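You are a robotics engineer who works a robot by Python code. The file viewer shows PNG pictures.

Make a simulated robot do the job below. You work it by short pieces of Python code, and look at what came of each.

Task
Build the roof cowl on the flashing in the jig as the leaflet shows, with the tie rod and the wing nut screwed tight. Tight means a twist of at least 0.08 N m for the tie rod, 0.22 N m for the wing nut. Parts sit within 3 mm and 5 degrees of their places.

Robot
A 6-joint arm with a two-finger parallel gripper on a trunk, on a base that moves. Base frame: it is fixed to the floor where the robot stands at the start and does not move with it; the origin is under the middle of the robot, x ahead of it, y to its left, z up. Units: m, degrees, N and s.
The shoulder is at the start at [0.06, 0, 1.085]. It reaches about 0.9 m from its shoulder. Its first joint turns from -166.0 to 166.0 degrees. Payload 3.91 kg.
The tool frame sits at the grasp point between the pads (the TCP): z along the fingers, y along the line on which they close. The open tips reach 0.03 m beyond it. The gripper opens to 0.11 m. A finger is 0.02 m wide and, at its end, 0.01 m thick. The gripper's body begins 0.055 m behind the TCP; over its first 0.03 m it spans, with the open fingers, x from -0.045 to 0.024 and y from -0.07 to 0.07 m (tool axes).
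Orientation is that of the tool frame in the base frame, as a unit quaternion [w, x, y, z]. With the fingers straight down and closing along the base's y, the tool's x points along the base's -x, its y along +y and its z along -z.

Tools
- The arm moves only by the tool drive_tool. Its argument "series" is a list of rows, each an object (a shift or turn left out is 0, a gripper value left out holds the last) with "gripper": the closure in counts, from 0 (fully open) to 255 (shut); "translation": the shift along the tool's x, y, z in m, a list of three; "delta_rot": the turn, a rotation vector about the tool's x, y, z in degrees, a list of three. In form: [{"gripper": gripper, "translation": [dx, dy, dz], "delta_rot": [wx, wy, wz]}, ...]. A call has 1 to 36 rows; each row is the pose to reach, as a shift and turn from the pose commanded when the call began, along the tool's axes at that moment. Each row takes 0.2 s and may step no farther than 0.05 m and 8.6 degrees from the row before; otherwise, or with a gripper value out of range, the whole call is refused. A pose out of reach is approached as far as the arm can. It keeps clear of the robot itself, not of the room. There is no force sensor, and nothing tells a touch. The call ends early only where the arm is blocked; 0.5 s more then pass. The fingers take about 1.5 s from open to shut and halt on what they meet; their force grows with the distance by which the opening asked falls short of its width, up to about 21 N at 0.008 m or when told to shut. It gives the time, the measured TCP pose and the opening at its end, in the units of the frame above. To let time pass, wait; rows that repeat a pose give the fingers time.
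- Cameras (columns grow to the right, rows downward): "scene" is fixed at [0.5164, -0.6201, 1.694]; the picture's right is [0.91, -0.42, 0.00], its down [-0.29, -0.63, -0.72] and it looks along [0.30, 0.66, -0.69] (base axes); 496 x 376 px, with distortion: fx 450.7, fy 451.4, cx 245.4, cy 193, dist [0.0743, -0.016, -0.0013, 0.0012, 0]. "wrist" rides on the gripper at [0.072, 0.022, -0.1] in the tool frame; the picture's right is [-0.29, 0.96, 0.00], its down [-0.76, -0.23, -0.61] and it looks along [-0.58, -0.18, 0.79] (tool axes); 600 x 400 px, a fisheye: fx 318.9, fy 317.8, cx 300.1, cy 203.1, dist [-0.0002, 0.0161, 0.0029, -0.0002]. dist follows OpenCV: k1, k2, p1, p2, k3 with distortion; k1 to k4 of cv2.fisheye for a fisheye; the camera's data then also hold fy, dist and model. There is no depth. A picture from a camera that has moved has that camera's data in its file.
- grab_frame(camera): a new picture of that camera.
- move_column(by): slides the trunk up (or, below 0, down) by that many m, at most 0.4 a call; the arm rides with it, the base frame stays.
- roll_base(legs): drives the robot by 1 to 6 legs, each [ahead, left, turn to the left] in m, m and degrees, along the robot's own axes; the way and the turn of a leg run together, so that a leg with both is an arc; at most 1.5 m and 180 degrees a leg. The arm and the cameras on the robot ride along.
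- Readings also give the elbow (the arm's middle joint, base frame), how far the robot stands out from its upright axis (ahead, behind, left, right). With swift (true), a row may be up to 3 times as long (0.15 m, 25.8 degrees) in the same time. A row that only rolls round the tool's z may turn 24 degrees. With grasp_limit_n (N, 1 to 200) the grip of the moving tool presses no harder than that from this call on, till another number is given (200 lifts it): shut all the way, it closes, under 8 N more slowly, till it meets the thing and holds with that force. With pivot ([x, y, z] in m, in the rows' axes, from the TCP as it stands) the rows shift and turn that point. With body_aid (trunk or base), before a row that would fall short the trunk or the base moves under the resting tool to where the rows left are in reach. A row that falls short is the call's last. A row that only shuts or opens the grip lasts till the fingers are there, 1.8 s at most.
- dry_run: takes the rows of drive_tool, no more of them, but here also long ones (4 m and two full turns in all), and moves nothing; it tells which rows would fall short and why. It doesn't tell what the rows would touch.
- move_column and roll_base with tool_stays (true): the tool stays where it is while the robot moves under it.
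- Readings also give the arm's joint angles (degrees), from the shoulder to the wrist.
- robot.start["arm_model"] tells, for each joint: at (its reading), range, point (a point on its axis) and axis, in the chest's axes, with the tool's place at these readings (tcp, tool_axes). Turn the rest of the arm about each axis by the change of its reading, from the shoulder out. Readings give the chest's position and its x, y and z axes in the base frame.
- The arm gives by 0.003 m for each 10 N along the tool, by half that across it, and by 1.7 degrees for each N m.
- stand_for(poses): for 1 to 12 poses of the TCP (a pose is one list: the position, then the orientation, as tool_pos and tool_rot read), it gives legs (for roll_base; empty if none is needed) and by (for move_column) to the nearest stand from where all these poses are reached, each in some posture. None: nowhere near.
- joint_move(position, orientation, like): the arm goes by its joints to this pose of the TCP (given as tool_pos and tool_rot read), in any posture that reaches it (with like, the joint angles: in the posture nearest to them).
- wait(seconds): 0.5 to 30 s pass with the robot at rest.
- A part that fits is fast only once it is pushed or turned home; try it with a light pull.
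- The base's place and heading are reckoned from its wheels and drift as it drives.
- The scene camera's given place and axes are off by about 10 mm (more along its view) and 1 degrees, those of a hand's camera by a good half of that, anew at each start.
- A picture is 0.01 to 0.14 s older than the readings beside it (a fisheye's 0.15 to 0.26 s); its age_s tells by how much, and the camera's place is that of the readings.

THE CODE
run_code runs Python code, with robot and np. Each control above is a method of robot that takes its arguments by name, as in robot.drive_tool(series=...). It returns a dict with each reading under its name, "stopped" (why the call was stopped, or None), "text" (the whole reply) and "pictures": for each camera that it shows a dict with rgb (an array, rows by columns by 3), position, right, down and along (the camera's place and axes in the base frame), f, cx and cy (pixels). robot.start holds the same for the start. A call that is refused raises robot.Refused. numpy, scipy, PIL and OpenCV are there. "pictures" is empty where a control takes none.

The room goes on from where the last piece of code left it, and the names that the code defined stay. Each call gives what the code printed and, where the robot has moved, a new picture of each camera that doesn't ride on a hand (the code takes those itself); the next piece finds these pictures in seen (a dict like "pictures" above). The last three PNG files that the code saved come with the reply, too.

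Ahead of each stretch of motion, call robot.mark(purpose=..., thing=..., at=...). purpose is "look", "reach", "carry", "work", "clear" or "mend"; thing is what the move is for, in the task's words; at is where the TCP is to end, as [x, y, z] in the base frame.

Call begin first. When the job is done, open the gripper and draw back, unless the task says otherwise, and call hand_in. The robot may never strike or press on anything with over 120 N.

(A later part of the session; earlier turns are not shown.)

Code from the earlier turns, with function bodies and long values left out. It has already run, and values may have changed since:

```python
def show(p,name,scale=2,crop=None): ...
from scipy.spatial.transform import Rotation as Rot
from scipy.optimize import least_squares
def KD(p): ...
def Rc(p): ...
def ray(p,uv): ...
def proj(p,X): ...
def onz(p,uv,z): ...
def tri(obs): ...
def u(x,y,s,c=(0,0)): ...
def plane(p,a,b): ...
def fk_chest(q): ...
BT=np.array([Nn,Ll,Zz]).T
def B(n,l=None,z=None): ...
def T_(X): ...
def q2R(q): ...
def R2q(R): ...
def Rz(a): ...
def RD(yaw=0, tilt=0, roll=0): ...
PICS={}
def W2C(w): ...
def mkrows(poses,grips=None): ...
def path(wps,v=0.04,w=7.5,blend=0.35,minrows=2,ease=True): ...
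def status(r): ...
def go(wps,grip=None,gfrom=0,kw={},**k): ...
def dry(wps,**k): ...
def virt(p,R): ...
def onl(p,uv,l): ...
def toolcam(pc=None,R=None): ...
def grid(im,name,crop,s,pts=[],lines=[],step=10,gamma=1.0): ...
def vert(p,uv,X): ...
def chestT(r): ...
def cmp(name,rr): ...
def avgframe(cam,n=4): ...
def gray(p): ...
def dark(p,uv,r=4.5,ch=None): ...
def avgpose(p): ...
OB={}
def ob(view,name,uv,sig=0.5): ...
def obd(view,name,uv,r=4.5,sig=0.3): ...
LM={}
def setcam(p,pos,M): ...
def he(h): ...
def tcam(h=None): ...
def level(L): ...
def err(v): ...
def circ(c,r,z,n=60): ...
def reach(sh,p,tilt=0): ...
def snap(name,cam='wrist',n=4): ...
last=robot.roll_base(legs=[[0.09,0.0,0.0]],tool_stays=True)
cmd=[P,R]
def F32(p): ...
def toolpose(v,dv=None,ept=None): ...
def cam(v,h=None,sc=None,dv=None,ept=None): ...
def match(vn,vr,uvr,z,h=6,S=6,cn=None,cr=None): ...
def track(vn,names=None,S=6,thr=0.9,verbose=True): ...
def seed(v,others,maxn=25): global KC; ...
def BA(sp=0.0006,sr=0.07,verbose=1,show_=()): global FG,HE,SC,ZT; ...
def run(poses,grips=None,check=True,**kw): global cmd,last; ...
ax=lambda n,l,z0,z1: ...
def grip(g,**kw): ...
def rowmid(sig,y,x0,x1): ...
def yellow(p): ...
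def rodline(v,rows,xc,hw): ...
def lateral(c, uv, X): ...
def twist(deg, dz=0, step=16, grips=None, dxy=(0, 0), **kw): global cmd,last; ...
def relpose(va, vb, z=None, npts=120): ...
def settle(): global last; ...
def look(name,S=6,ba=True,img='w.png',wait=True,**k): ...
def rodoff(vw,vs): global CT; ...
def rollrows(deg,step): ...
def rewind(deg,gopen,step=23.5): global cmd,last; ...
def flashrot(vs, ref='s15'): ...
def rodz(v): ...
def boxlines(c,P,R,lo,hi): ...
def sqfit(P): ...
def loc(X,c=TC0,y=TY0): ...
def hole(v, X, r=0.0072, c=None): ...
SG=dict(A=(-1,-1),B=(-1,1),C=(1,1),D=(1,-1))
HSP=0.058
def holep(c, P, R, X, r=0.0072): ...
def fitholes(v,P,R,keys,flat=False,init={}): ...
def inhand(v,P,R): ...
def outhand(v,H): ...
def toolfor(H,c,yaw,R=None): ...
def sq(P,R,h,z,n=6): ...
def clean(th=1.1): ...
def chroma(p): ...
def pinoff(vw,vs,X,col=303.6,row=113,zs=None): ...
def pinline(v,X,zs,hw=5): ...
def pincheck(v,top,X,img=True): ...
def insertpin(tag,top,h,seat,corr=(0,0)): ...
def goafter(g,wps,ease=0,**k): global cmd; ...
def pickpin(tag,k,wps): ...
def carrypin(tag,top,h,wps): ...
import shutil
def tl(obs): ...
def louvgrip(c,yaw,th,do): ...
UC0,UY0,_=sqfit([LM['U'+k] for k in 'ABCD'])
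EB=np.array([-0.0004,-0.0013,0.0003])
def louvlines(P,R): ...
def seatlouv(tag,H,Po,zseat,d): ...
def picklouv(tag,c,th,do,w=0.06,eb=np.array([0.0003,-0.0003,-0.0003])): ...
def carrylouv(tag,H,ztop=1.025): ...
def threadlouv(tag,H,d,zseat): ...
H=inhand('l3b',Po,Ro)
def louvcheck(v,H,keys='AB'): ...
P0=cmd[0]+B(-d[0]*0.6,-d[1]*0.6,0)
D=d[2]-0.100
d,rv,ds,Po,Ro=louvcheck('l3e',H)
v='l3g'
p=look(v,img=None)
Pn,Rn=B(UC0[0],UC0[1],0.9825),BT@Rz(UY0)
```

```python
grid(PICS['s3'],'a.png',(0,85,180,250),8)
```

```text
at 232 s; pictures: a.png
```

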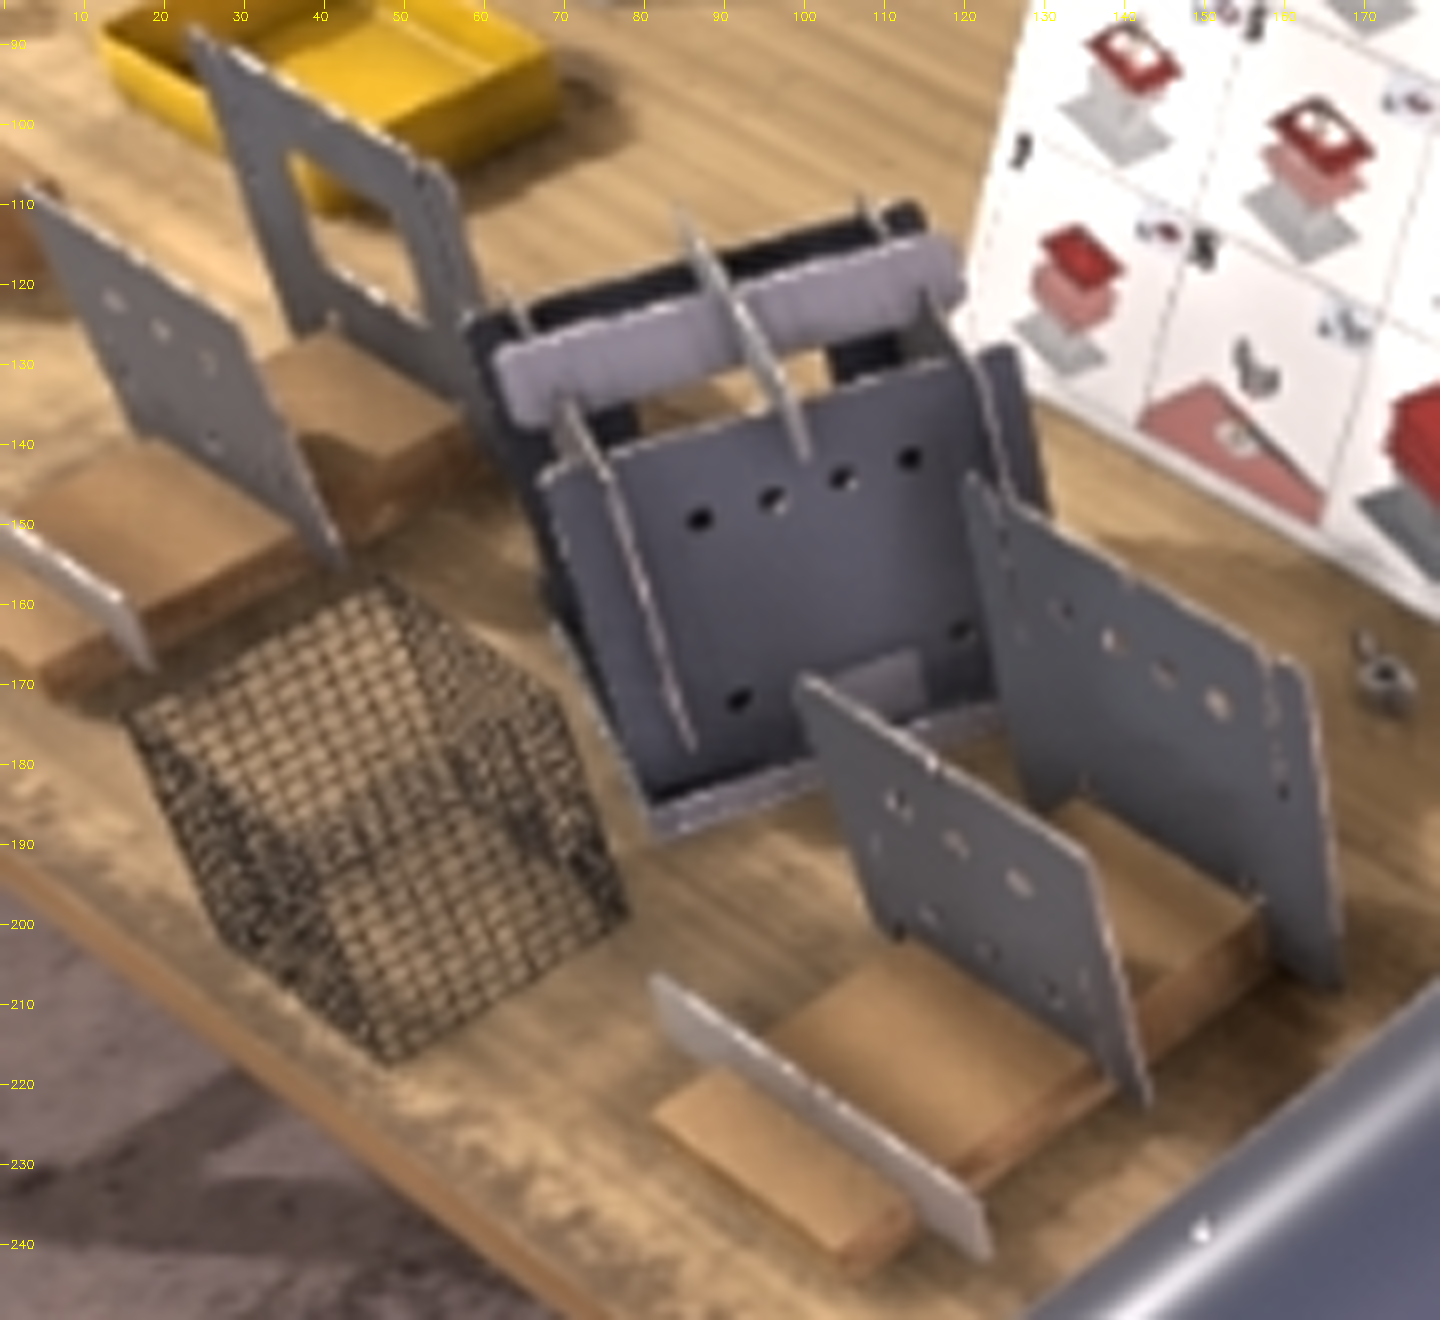

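```python
sc=cam('s3');ZT0=0.8188
def boxc(x,z): 
    return np.array([B(np.array([x[0],x[1],z])+Rz(x[2])@[a*x[3],b*x[3],0]) for a,b in SG.values()])
def f(x):
    b=proj(sc,boxc(x,ZT0));t=proj(sc,boxc(x,ZT0+x[4]))
    return np.r_[b[0]-(48,217.7),b[1]-(27,202),b[3]-(78.3,199),t[1]-(15,173.5),t[2]-(46.5,156.8),t[3]-(69.5,171)]
s=least_squares(f,[0.58,0.14,0,0.047,0.09],x_scale=[1e-3,1e-3,1,1e-3,1e-3]);MS=s.x;print(MS,s.fun)
for nm,b,t in [('plate2',(143,222),(135.5,191.5)),('plate3',(167,207.5),(162,167.5)),('stove front',(81,189),(67,144)),('stove back',(131,166),(126.5,127.5)),('left plate',(43,156),(29,124.5)),('left plate3',(63,142),(55.5,105.5))]:
    X=onz(sc,b,ZT0);print(nm,T_(X),T_(vert(sc,t,X)))
```

```text
[ 0.5626  0.1559 -0.7364  0.0464  0.0992] [ 0.0739  0.0861  0.2336  0.1031 -0.0145 -0.322  -0.3855  0.5225  0.6956 -0.2912 -0.5657 -0.1295]
plate2 [ 0.6563 -0.0932  0.8188] [ 0.654  -0.0916  0.9281]
plate3 [ 0.7332 -0.104   0.8188] [ 0.735  -0.1055  0.9589]
stove front [0.6374 0.1351 0.8188] [0.6387 0.1344 0.9742]
stove back [0.7919 0.1035 0.8188] [0.7997 0.0979 0.9545]
left plate [0.6603 0.3419 0.8188] [0.6559 0.3437 0.9333]
left plate3 [0.7401 0.3551 0.8188] [0.751  0.3495 0.9473]
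at 232 s; pictures: none, as the robot has not moved
```

```python
clean()
MR=RD(MS[2])
robot.mark(purpose='reach',thing='mesh',at=list(B(MS[0],MS[1],0.938)))
ps=path([(cmd[0]+B(0,0.004,0.062),cmd[1]),(B(0.575,0.03,1.05),MR),(B(MS[0],MS[1],1.02),MR),(B(MS[0],MS[1],0.975),MR)],v=0.042,blend=0.4)
run(ps,[None]*4+[0]*(len(ps)-4))
p=look('m1',img=None)
def meshlines(P,R,h=0.0465,H=0.099):
    L=[sq(P,R,h,0,8),sq(P,R,h,-H,8)]
    return L+[P+np.linspace([a*h,b*h,0],[a*h,b*h,-H],6)@R.T for a,b in SG.values()]
Pm,Rm=B(MS[0],MS[1],ZT0+MS[4]),BT@Rz(MS[2])
grid(p,'w.png',(100,0,550,300),3,proj(cam('m1'),np.r_[boxc(MS,ZT0),boxc(MS,ZT0+MS[4])]),step=20)
```

```text
t 236.8 stopped None tcp(nlz) [0.561  0.154  0.9763] err mm [-1.6 -1.9  1.3] rot err [-0.22  0.06  0.05] w 0.11 q [-64.7, 54.5, 0.0, 54.6, -0.1, 70.9, 65.0] chest z 1.085
m1 tracked 16 ['N1'] [-0.6441 -0.1958]
m1 16 rms 0.4 (array([ 0.3,  0. , -0.1]), array([ 0.09, -0.02,  0.09])) []
m1 TCP [0.5612 0.1535 0.976 ] err [-1.5 -2.4  1. ] [-0.08 -0.05  0.12]
at 237 s; pictures: scene, w.png
```

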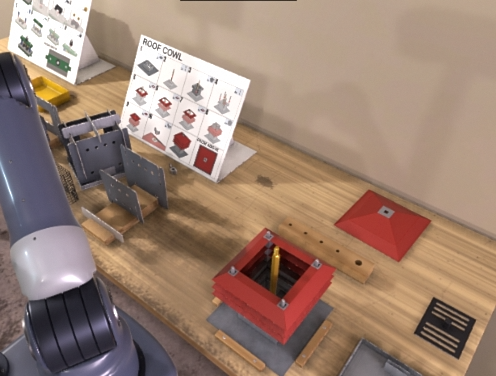

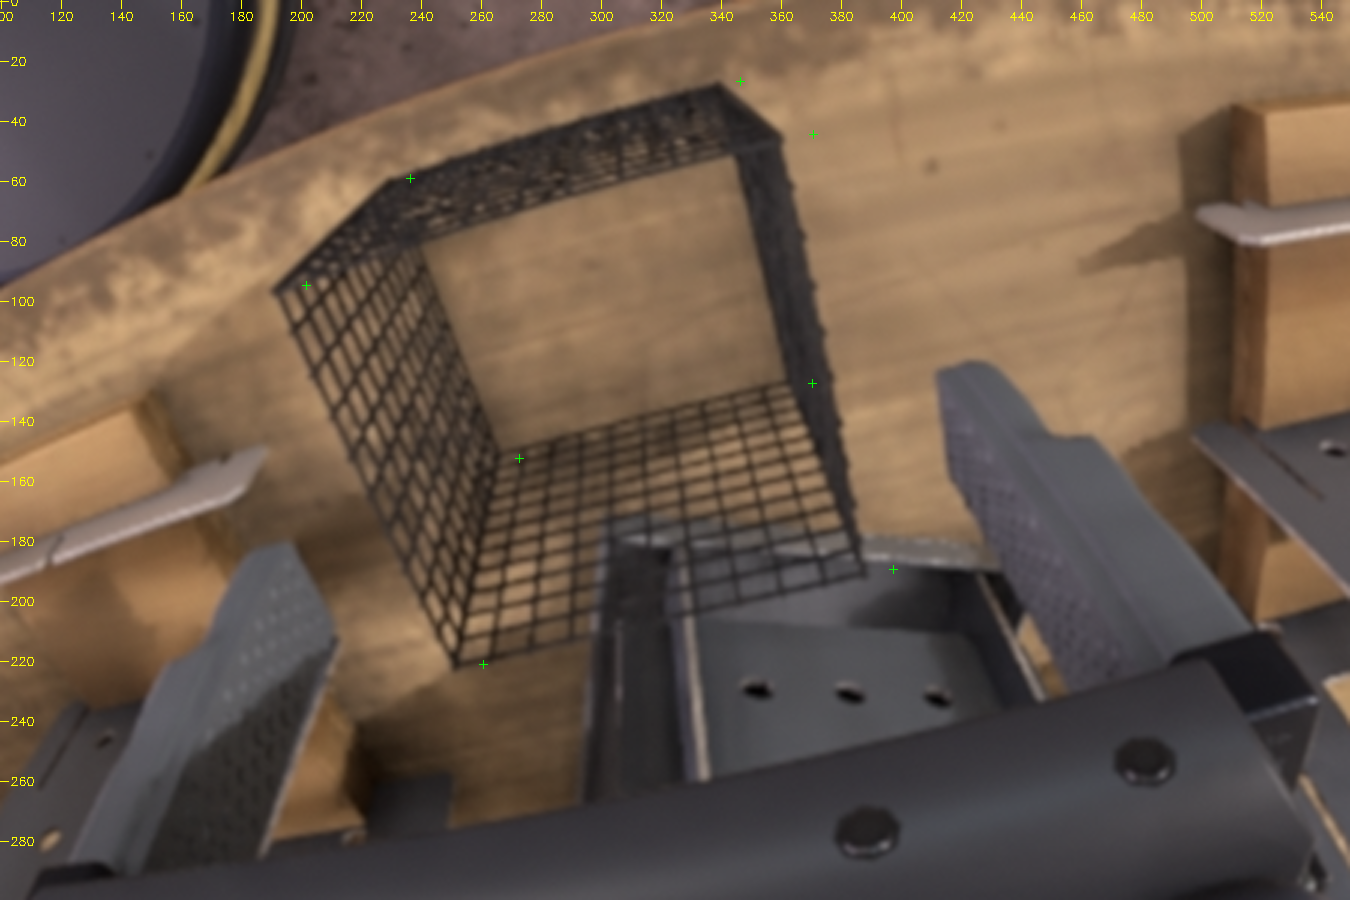

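```python
c=cam('m1')
Ub=np.array([(229,59.5),(338.5,27),(362.5,126),(266,150.5)]);Ut=np.array([(190,96.5),(360,45),(388,191),(251,222.5)])
s=least_squares(lambda x:np.r_[(proj(c,boxc(x,ZT0))-Ub).ravel(),(proj(c,boxc(x,ZT0+x[4]))-Ut).ravel()],MS,x_scale=[1e-3,1e-3,1,1e-3,1e-3]);MS=s.x;print(MS,s.fun.round(1))
print('seated top',0.9105-0.014+MS[4])
```

```text
[ 0.5602  0.1501 -1.0117  0.0459  0.1025] [ 0.7 -0.7 -0.2 -0.6  0.2  0.3 -0.2  0.4  0.4 -0.  -0.7  0.1  0.2  0.4 -0.1  0. ]
seated top 0.9990349571944868
at 237 s; pictures: none, as the robot has not moved
```

```python
MR=RD(MS[2]);MH,MZ=MS[3],MS[4]
go([(B(MS[0]+0.0005,MS[1]+0.001,0.966),MR),(B(MS[0]+0.0005,MS[1]+0.001,ZT0+MZ+0.018),MR)],v=0.015)
grip(255,grasp_limit_n=12)
p=look('m2',img=None);status(last)
Pm,Rm=B(MS[0],MS[1],ZT0+MZ),BT@Rz(MS[2])
grid(p,'w.png',(100,0,550,300),3,proj(cam('m2'),np.r_[boxc(MS,ZT0),boxc(MS,ZT0+MZ)]),step=20)
```

```text
t 238.5 stopped None tcp(nlz) [0.5609 0.1511 0.9377] err mm [ 0.2  0.  -1.6] rot err [-0.11  0.03  0.32] w 0.11 q [-64.6, 56.9, 0.0, 57.2, -0.1, 65.9, 64.9] chest z 1.085
t 239.9 stopped None tcp(nlz) [0.5607 0.1518 0.9381] err mm [-0.   0.7 -1.2] rot err [-0.33  0.08 -0.26] w 0.0928 q [-64.7, 57.0, 0.0, 56.9, -0.1, 66.3, 65.5] chest z 1.0851
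m2 tracked 14 [] [-0.5216 -0.1966]
m2 14 rms 0.67 (array([ 0.3, -0.1,  0. ]), array([0.08, 0.03, 0.08])) [('k64', array([ 2.5, -0. ]))]
m2 TCP [0.5602 0.1508 0.9384] err [-0.5 -0.3 -0.9] [-0.22  0.09 -0.12]
t 240.4 stopped None tcp(nlz) [0.5607 0.1516 0.9381] err mm [-0.   0.5 -1.2] rot err [-0.33  0.08 -0.26] w 0.0927 q [-64.6, 57.0, 0.0, 57.0, -0.1, 66.2, 65.4] chest z 1.0851
at 240 s; pictures: scene, w.png
```

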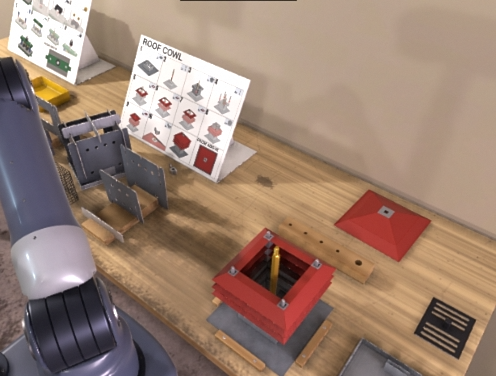

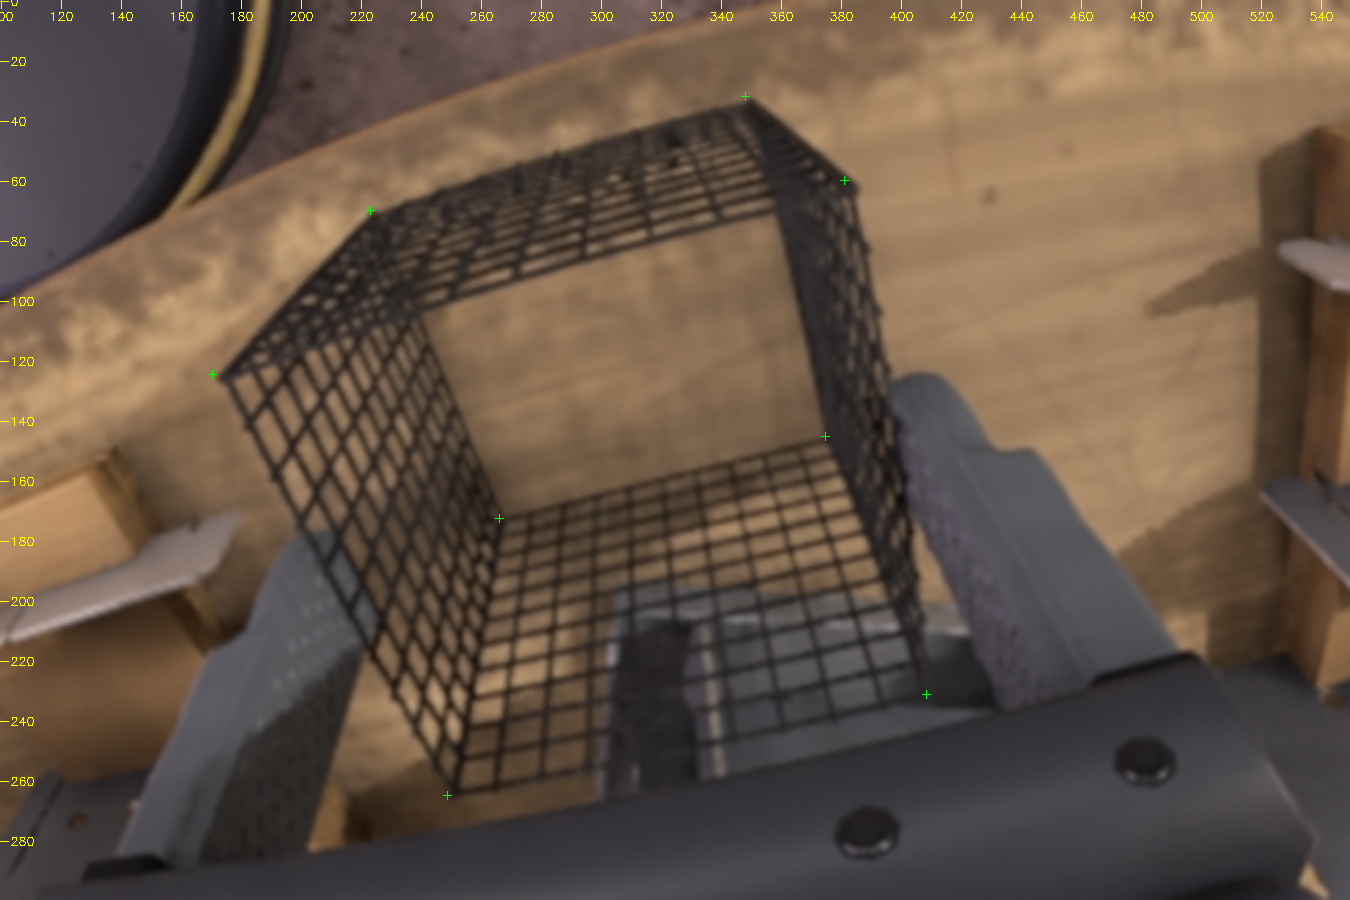

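```python
def fitmesh(v,P,R,Ub,Ut):
    c=cam(v);Xb=np.array([[a*MH,b*MH,-MZ] for a,b in SG.values()]);Xt=Xb*[1,1,0]
    pose=lambda d:(P+d[:3],Rot.from_rotvec(d[3:]).as_matrix()@R)
    s=least_squares(lambda d:(proj(c,pose(d)[0]+np.r_[Xb,Xt]@pose(d)[1].T)-np.r_[Ub,Ut]).ravel(),np.zeros(6),x_scale=0.001)
    P,R=pose(s.x);print(T_(P),np.degrees(Rot.from_matrix(BT.T@R).as_rotvec()).round(2),s.fun.round(1));return P,R
Ub=np.array([(224,72),(349.5,32),(374.7,145.5),(266.5,172.5)]);Ut=np.array([(173.5,125),(384.5,61),(408.5,231),(251.5,264)])
Pm,Rm=fitmesh('m2',Pm,Rm,Ub,Ut);H=inhand('m2',Pm,Rm);print(H)
robot.mark(purpose='carry',thing='mesh',at=list(B(UC0[0],UC0[1],1.017)))
c=UC0[:2]-EB[:2]
go([(cmd[0]+[0,0,0.09],cmd[1]),toolfor(H,(0.565,0.03,1.13),UY0),toolfor(H,(0.62,-0.36,1.16),UY0),toolfor(H,(c[0],c[1],1.16),UY0),toolfor(H,(c[0],c[1],0.9825+0.006+MZ),UY0)],v=0.042,blend=0.3)
def meshcheck(v):
    p=look(v,img=None);snap('s'+v,'scene');P,R=outhand(v,H)
    print('top',((T_(P)-UC0)*1e3).round(1),'bottom',((T_(P+R@[0,0,-MZ])-UC0)*1e3).round(1),np.degrees(Rot.from_matrix(BT.T@R).as_rotvec()).round(2))
    X=np.array([P+R@[a*MH,b*MH,z] for a,b in SG.values() for z in(0,-MZ)])
    grid(p,'w.png',(100,0,500,300),3,proj(cam(v),X),step=20,gamma=0.8);grid(PICS['s'+v],'b.png',(205,185,350,335),7,proj(cam('s'+v),X),gamma=0.8)
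    return P,R
Pm,Rm=meshcheck('m3')
```

```text
[0.5613 0.1511 0.9204] [-0.36  0.05 -1.18] [ 0.2 -1.7 -0.7  0.7  0.2 -0.2  0.1  0.2  0.5 -0.2 -0.7  0.4  0.9 -0.2 -0.5  0.8]
(array([-0.0011,  0.0004,  0.018 ]), array([[-1.    , -0.0008,  0.0007],
       [-0.0008,  1.    ,  0.0025],
       [-0.0007,  0.0025, -1.    ]]))
t 245.4 stopped None tcp(nlz) [ 0.6346 -0.5145  1.108 ] err mm [-2.4 -1.8 -1. ] rot err [-0.23  0.1   0.15] w 0.0927 q [22.4, 12.1, 0.0, 96.2, -0.1, 71.6, -22.2] chest z 1.086
m3 tracked 20 ['LFR'] [-0.1184  0.112 ]
m3 20 rms 0.42 (array([ 0.1, -0.1, -0.5]), array([-0.01, -0.02, -0.07])) [('k17', array([-1.9, -0.3]))]
m3 TCP [ 0.6351 -0.514   1.1082] err [-2.  -1.4 -0.8] [-0.27 -0.02  0.03]
top [ -1.5  -0.2 179.9] bottom [-1.5 -0.7 77.3] [-0.27 -0.02 -0.75]
at 246 s; pictures: scene, w.png, b.png
```

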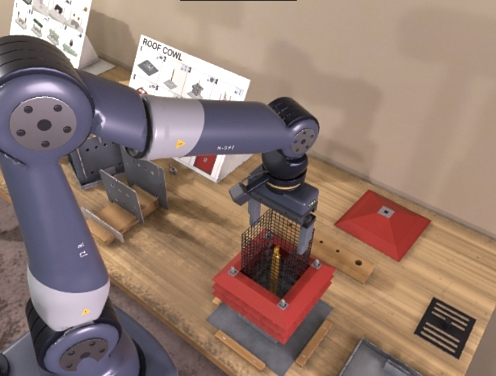

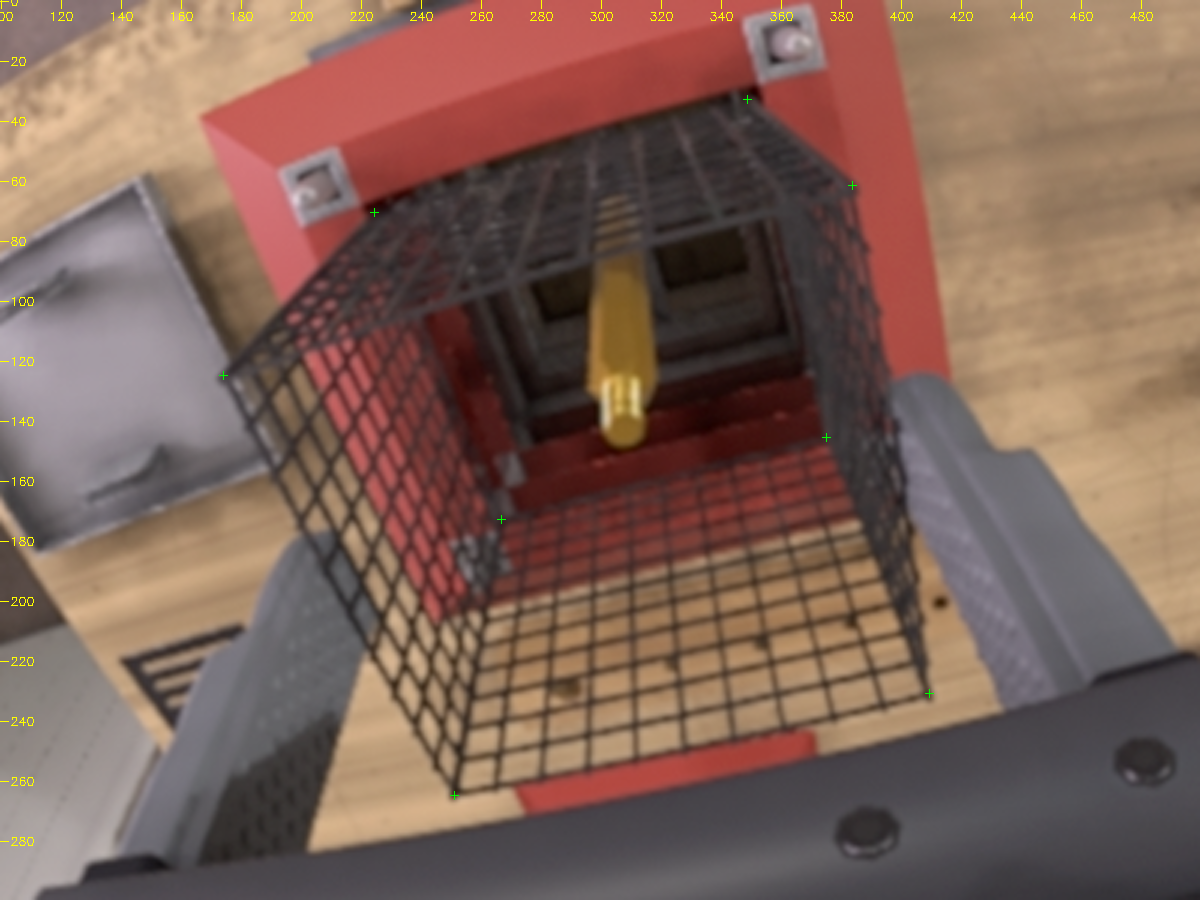

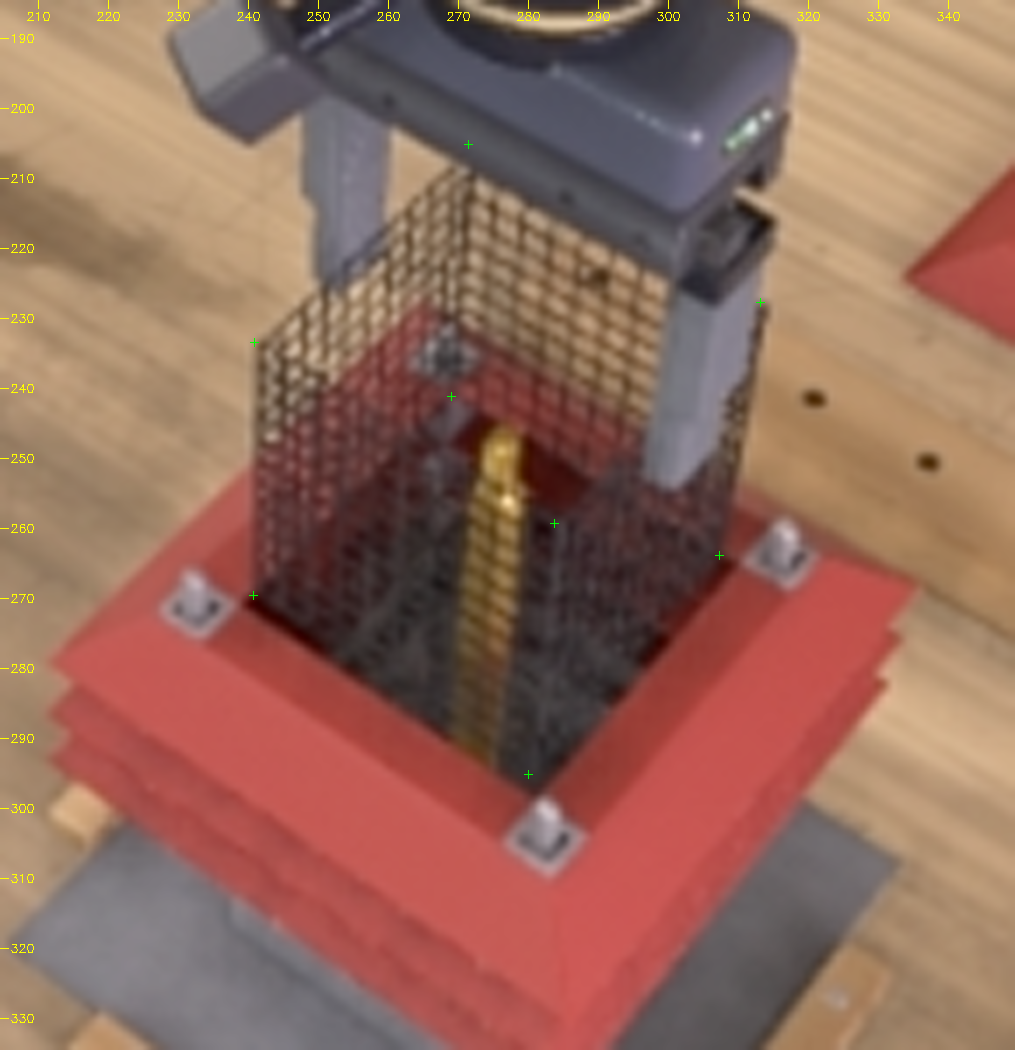

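```python
clean()
P0=cmd[0]+B(0.0006,0.0003,0)
go([(P0+[0,0,-0.004],cmd[1]),(P0+[0,0,-0.072],cmd[1])],v=0.009)
Pm,Rm=meshcheck('m4')
```

```text
t 248.2 stopped None tcp(nlz) [ 0.6367 -0.5129  1.038 ] err mm [-0.9 -0.6  1. ] rot err [-0.23  0.1   0.15] w 0.0927 q [22.1, 18.1, 0.0, 102.6, -0.1, 59.2, -21.9] chest z 1.086
m4 tracked 14 ['LFR'] [-0.1408  0.104 ]
m4 14 rms 0.2 (array([ 0.3, -0.3, -0.4]), array([-0.  , -0.02, -0.11])) []
m4 TCP [ 0.6376 -0.5134  1.0377] err [ 0.  -1.   0.7] [-0.27 -0.04 -0.  ]
top [  1.    0.5 109.4] bottom [ 1.1 -0.   6.8] [-0.27 -0.04 -0.78]
at 249 s; pictures: scene, w.png, b.png
```

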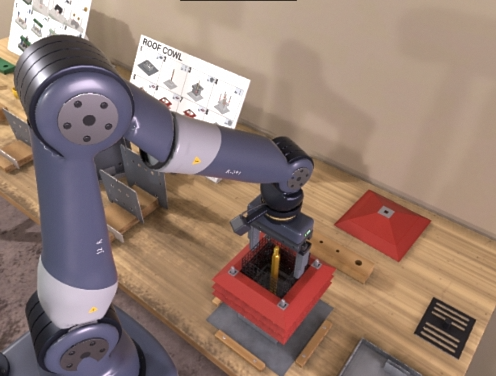

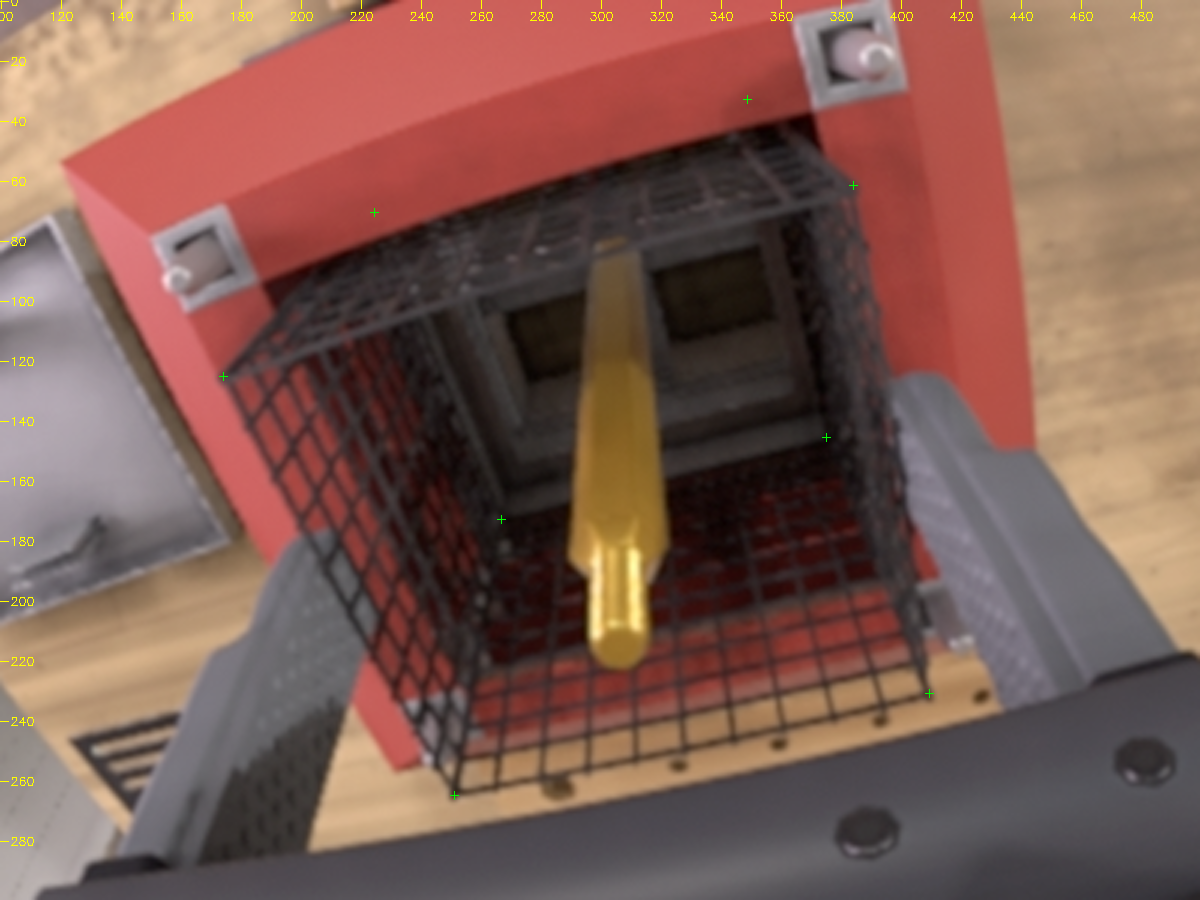

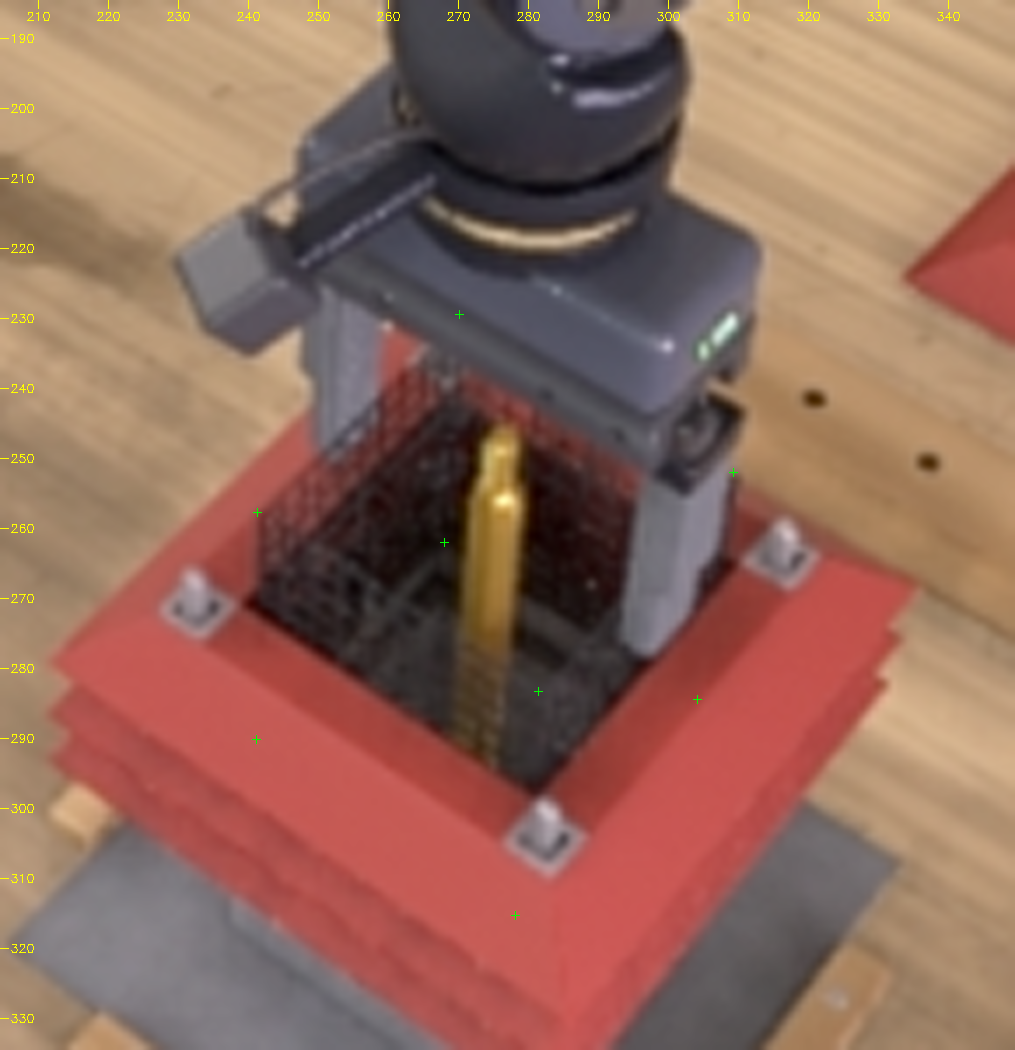

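```python
c=cam('m4');a=T_(onz(c,(158.5,92.3),0.9955));b=T_(onz(c,(391.3,18.5),0.9955));rt=T_(onz(c,(305.8,215),1.0422))
print(a-LM['UA'],b-LM['UB'],rt,LM['ROD'])
sh=((a-LM['UA'])+(b-LM['UB']))[:2]/2
d=T_(Pm+Rm@[0,0,-MZ])[:2]-UC0[:2]-sh;print(d)
P0=cmd[0]-B(d[0],d[1],0)*0.8
run([(P0+[0,0,-z],cmd[1]) for z in(0.001,0.003,0.006,0.009,0.012,0.016,0.019,0.021,0.022)])
Pm,Rm=meshcheck('m5')
```

```text
[-0.0001 -0.0005  0.0843] [-0.0003  0.0007  0.0844] [ 0.6402 -0.5129  1.0422] [ 0.6392 -0.514   1.0428]
[ 0.0013 -0.0001]
t 250.8 stopped None tcp(nlz) [ 0.6357 -0.5138  1.0158] err mm [-0.9 -1.5  0.8] rot err [-0.37  0.02  0.15] w 0.0927 q [22.3, 20.2, 0.0, 104.6, -0.2, 55.1, -21.9] chest z 1.0861
m5 tracked 16 ['LFR'] [0.1376 0.2562]
m5 16 rms 0.25 (array([ 0.1, -0.4, -0. ]), array([ 0.02,  0.  , -0.11])) []
m5 TCP [ 0.6354 -0.5142  1.0157] err [-1.2 -2.   0.7] [-0.37 -0.05  0.  ]
top [-1.2 -0.4 87.4] bottom [ -1.1  -1.1 -15.2] [-0.37 -0.05 -0.77]
at 251 s; pictures: scene, w.png, b.png
```

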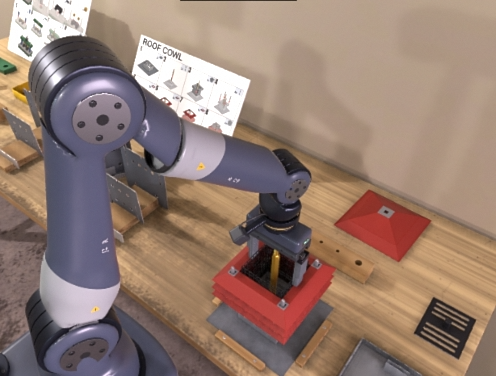

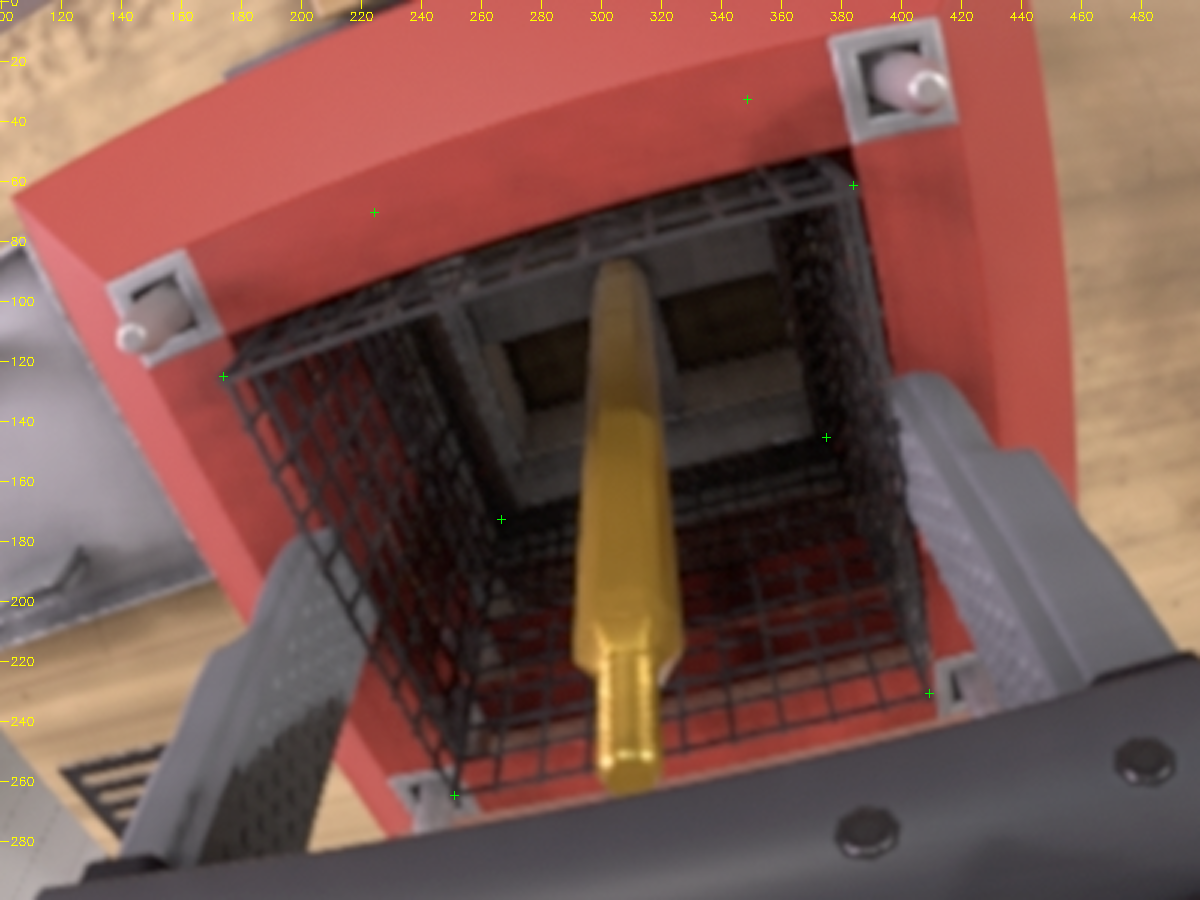

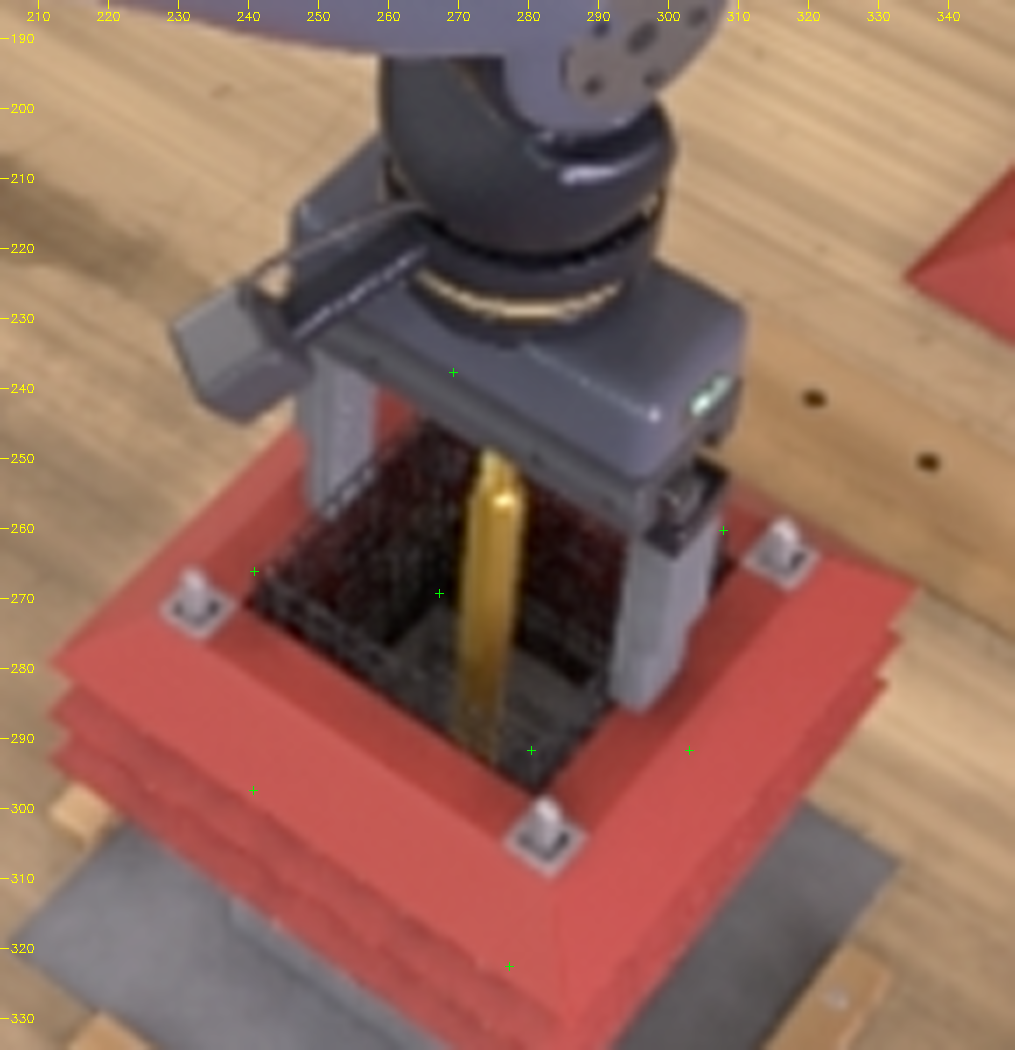

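```python
robot.mark(purpose='clear',thing='mesh',at=list(cmd[0]+[0,0,0.07]))
grip(0,grasp_limit_n=200)
p=look('m6',img=None);snap('sm6','scene')
X=np.array([Pm+Rm@[a*MH,b*MH,0] for a,b in SG.values()])
grid(p,'w.png',(100,0,500,300),3,proj(cam('m6'),X),step=20,gamma=0.7)
grid(PICS['l2b'],'a.png',(60,205,200,300),8,gamma=0.8)
grid(PICS['v2'],'b.png',(265,130,425,270),7,gamma=0.8)
```

```text
t 251.9 stopped None tcp(nlz) [ 0.6347 -0.5139  1.0147] err mm [-1.8 -1.6 -0.3] rot err [-0.06  0.3   0.15] w 0.1098 q [22.4, 20.5, 0.0, 104.3, 0.0, 55.4, -22.2] chest z 1.086
m6 tracked 18 ['LFR'] [-0.5232 -0.4316]
m6 18 rms 0.36 (array([ 0.8, -0.2, -0.5]), array([-0.01, -0.06, -0.09])) [('k115', array([0.4, 1.6]))]
m6 TCP [ 0.6357 -0.5143  1.0144] err [-0.9 -2.  -0.6] [0.   0.22 0.01]
at 252 s; pictures: scene, w.png, a.png, b.png
```

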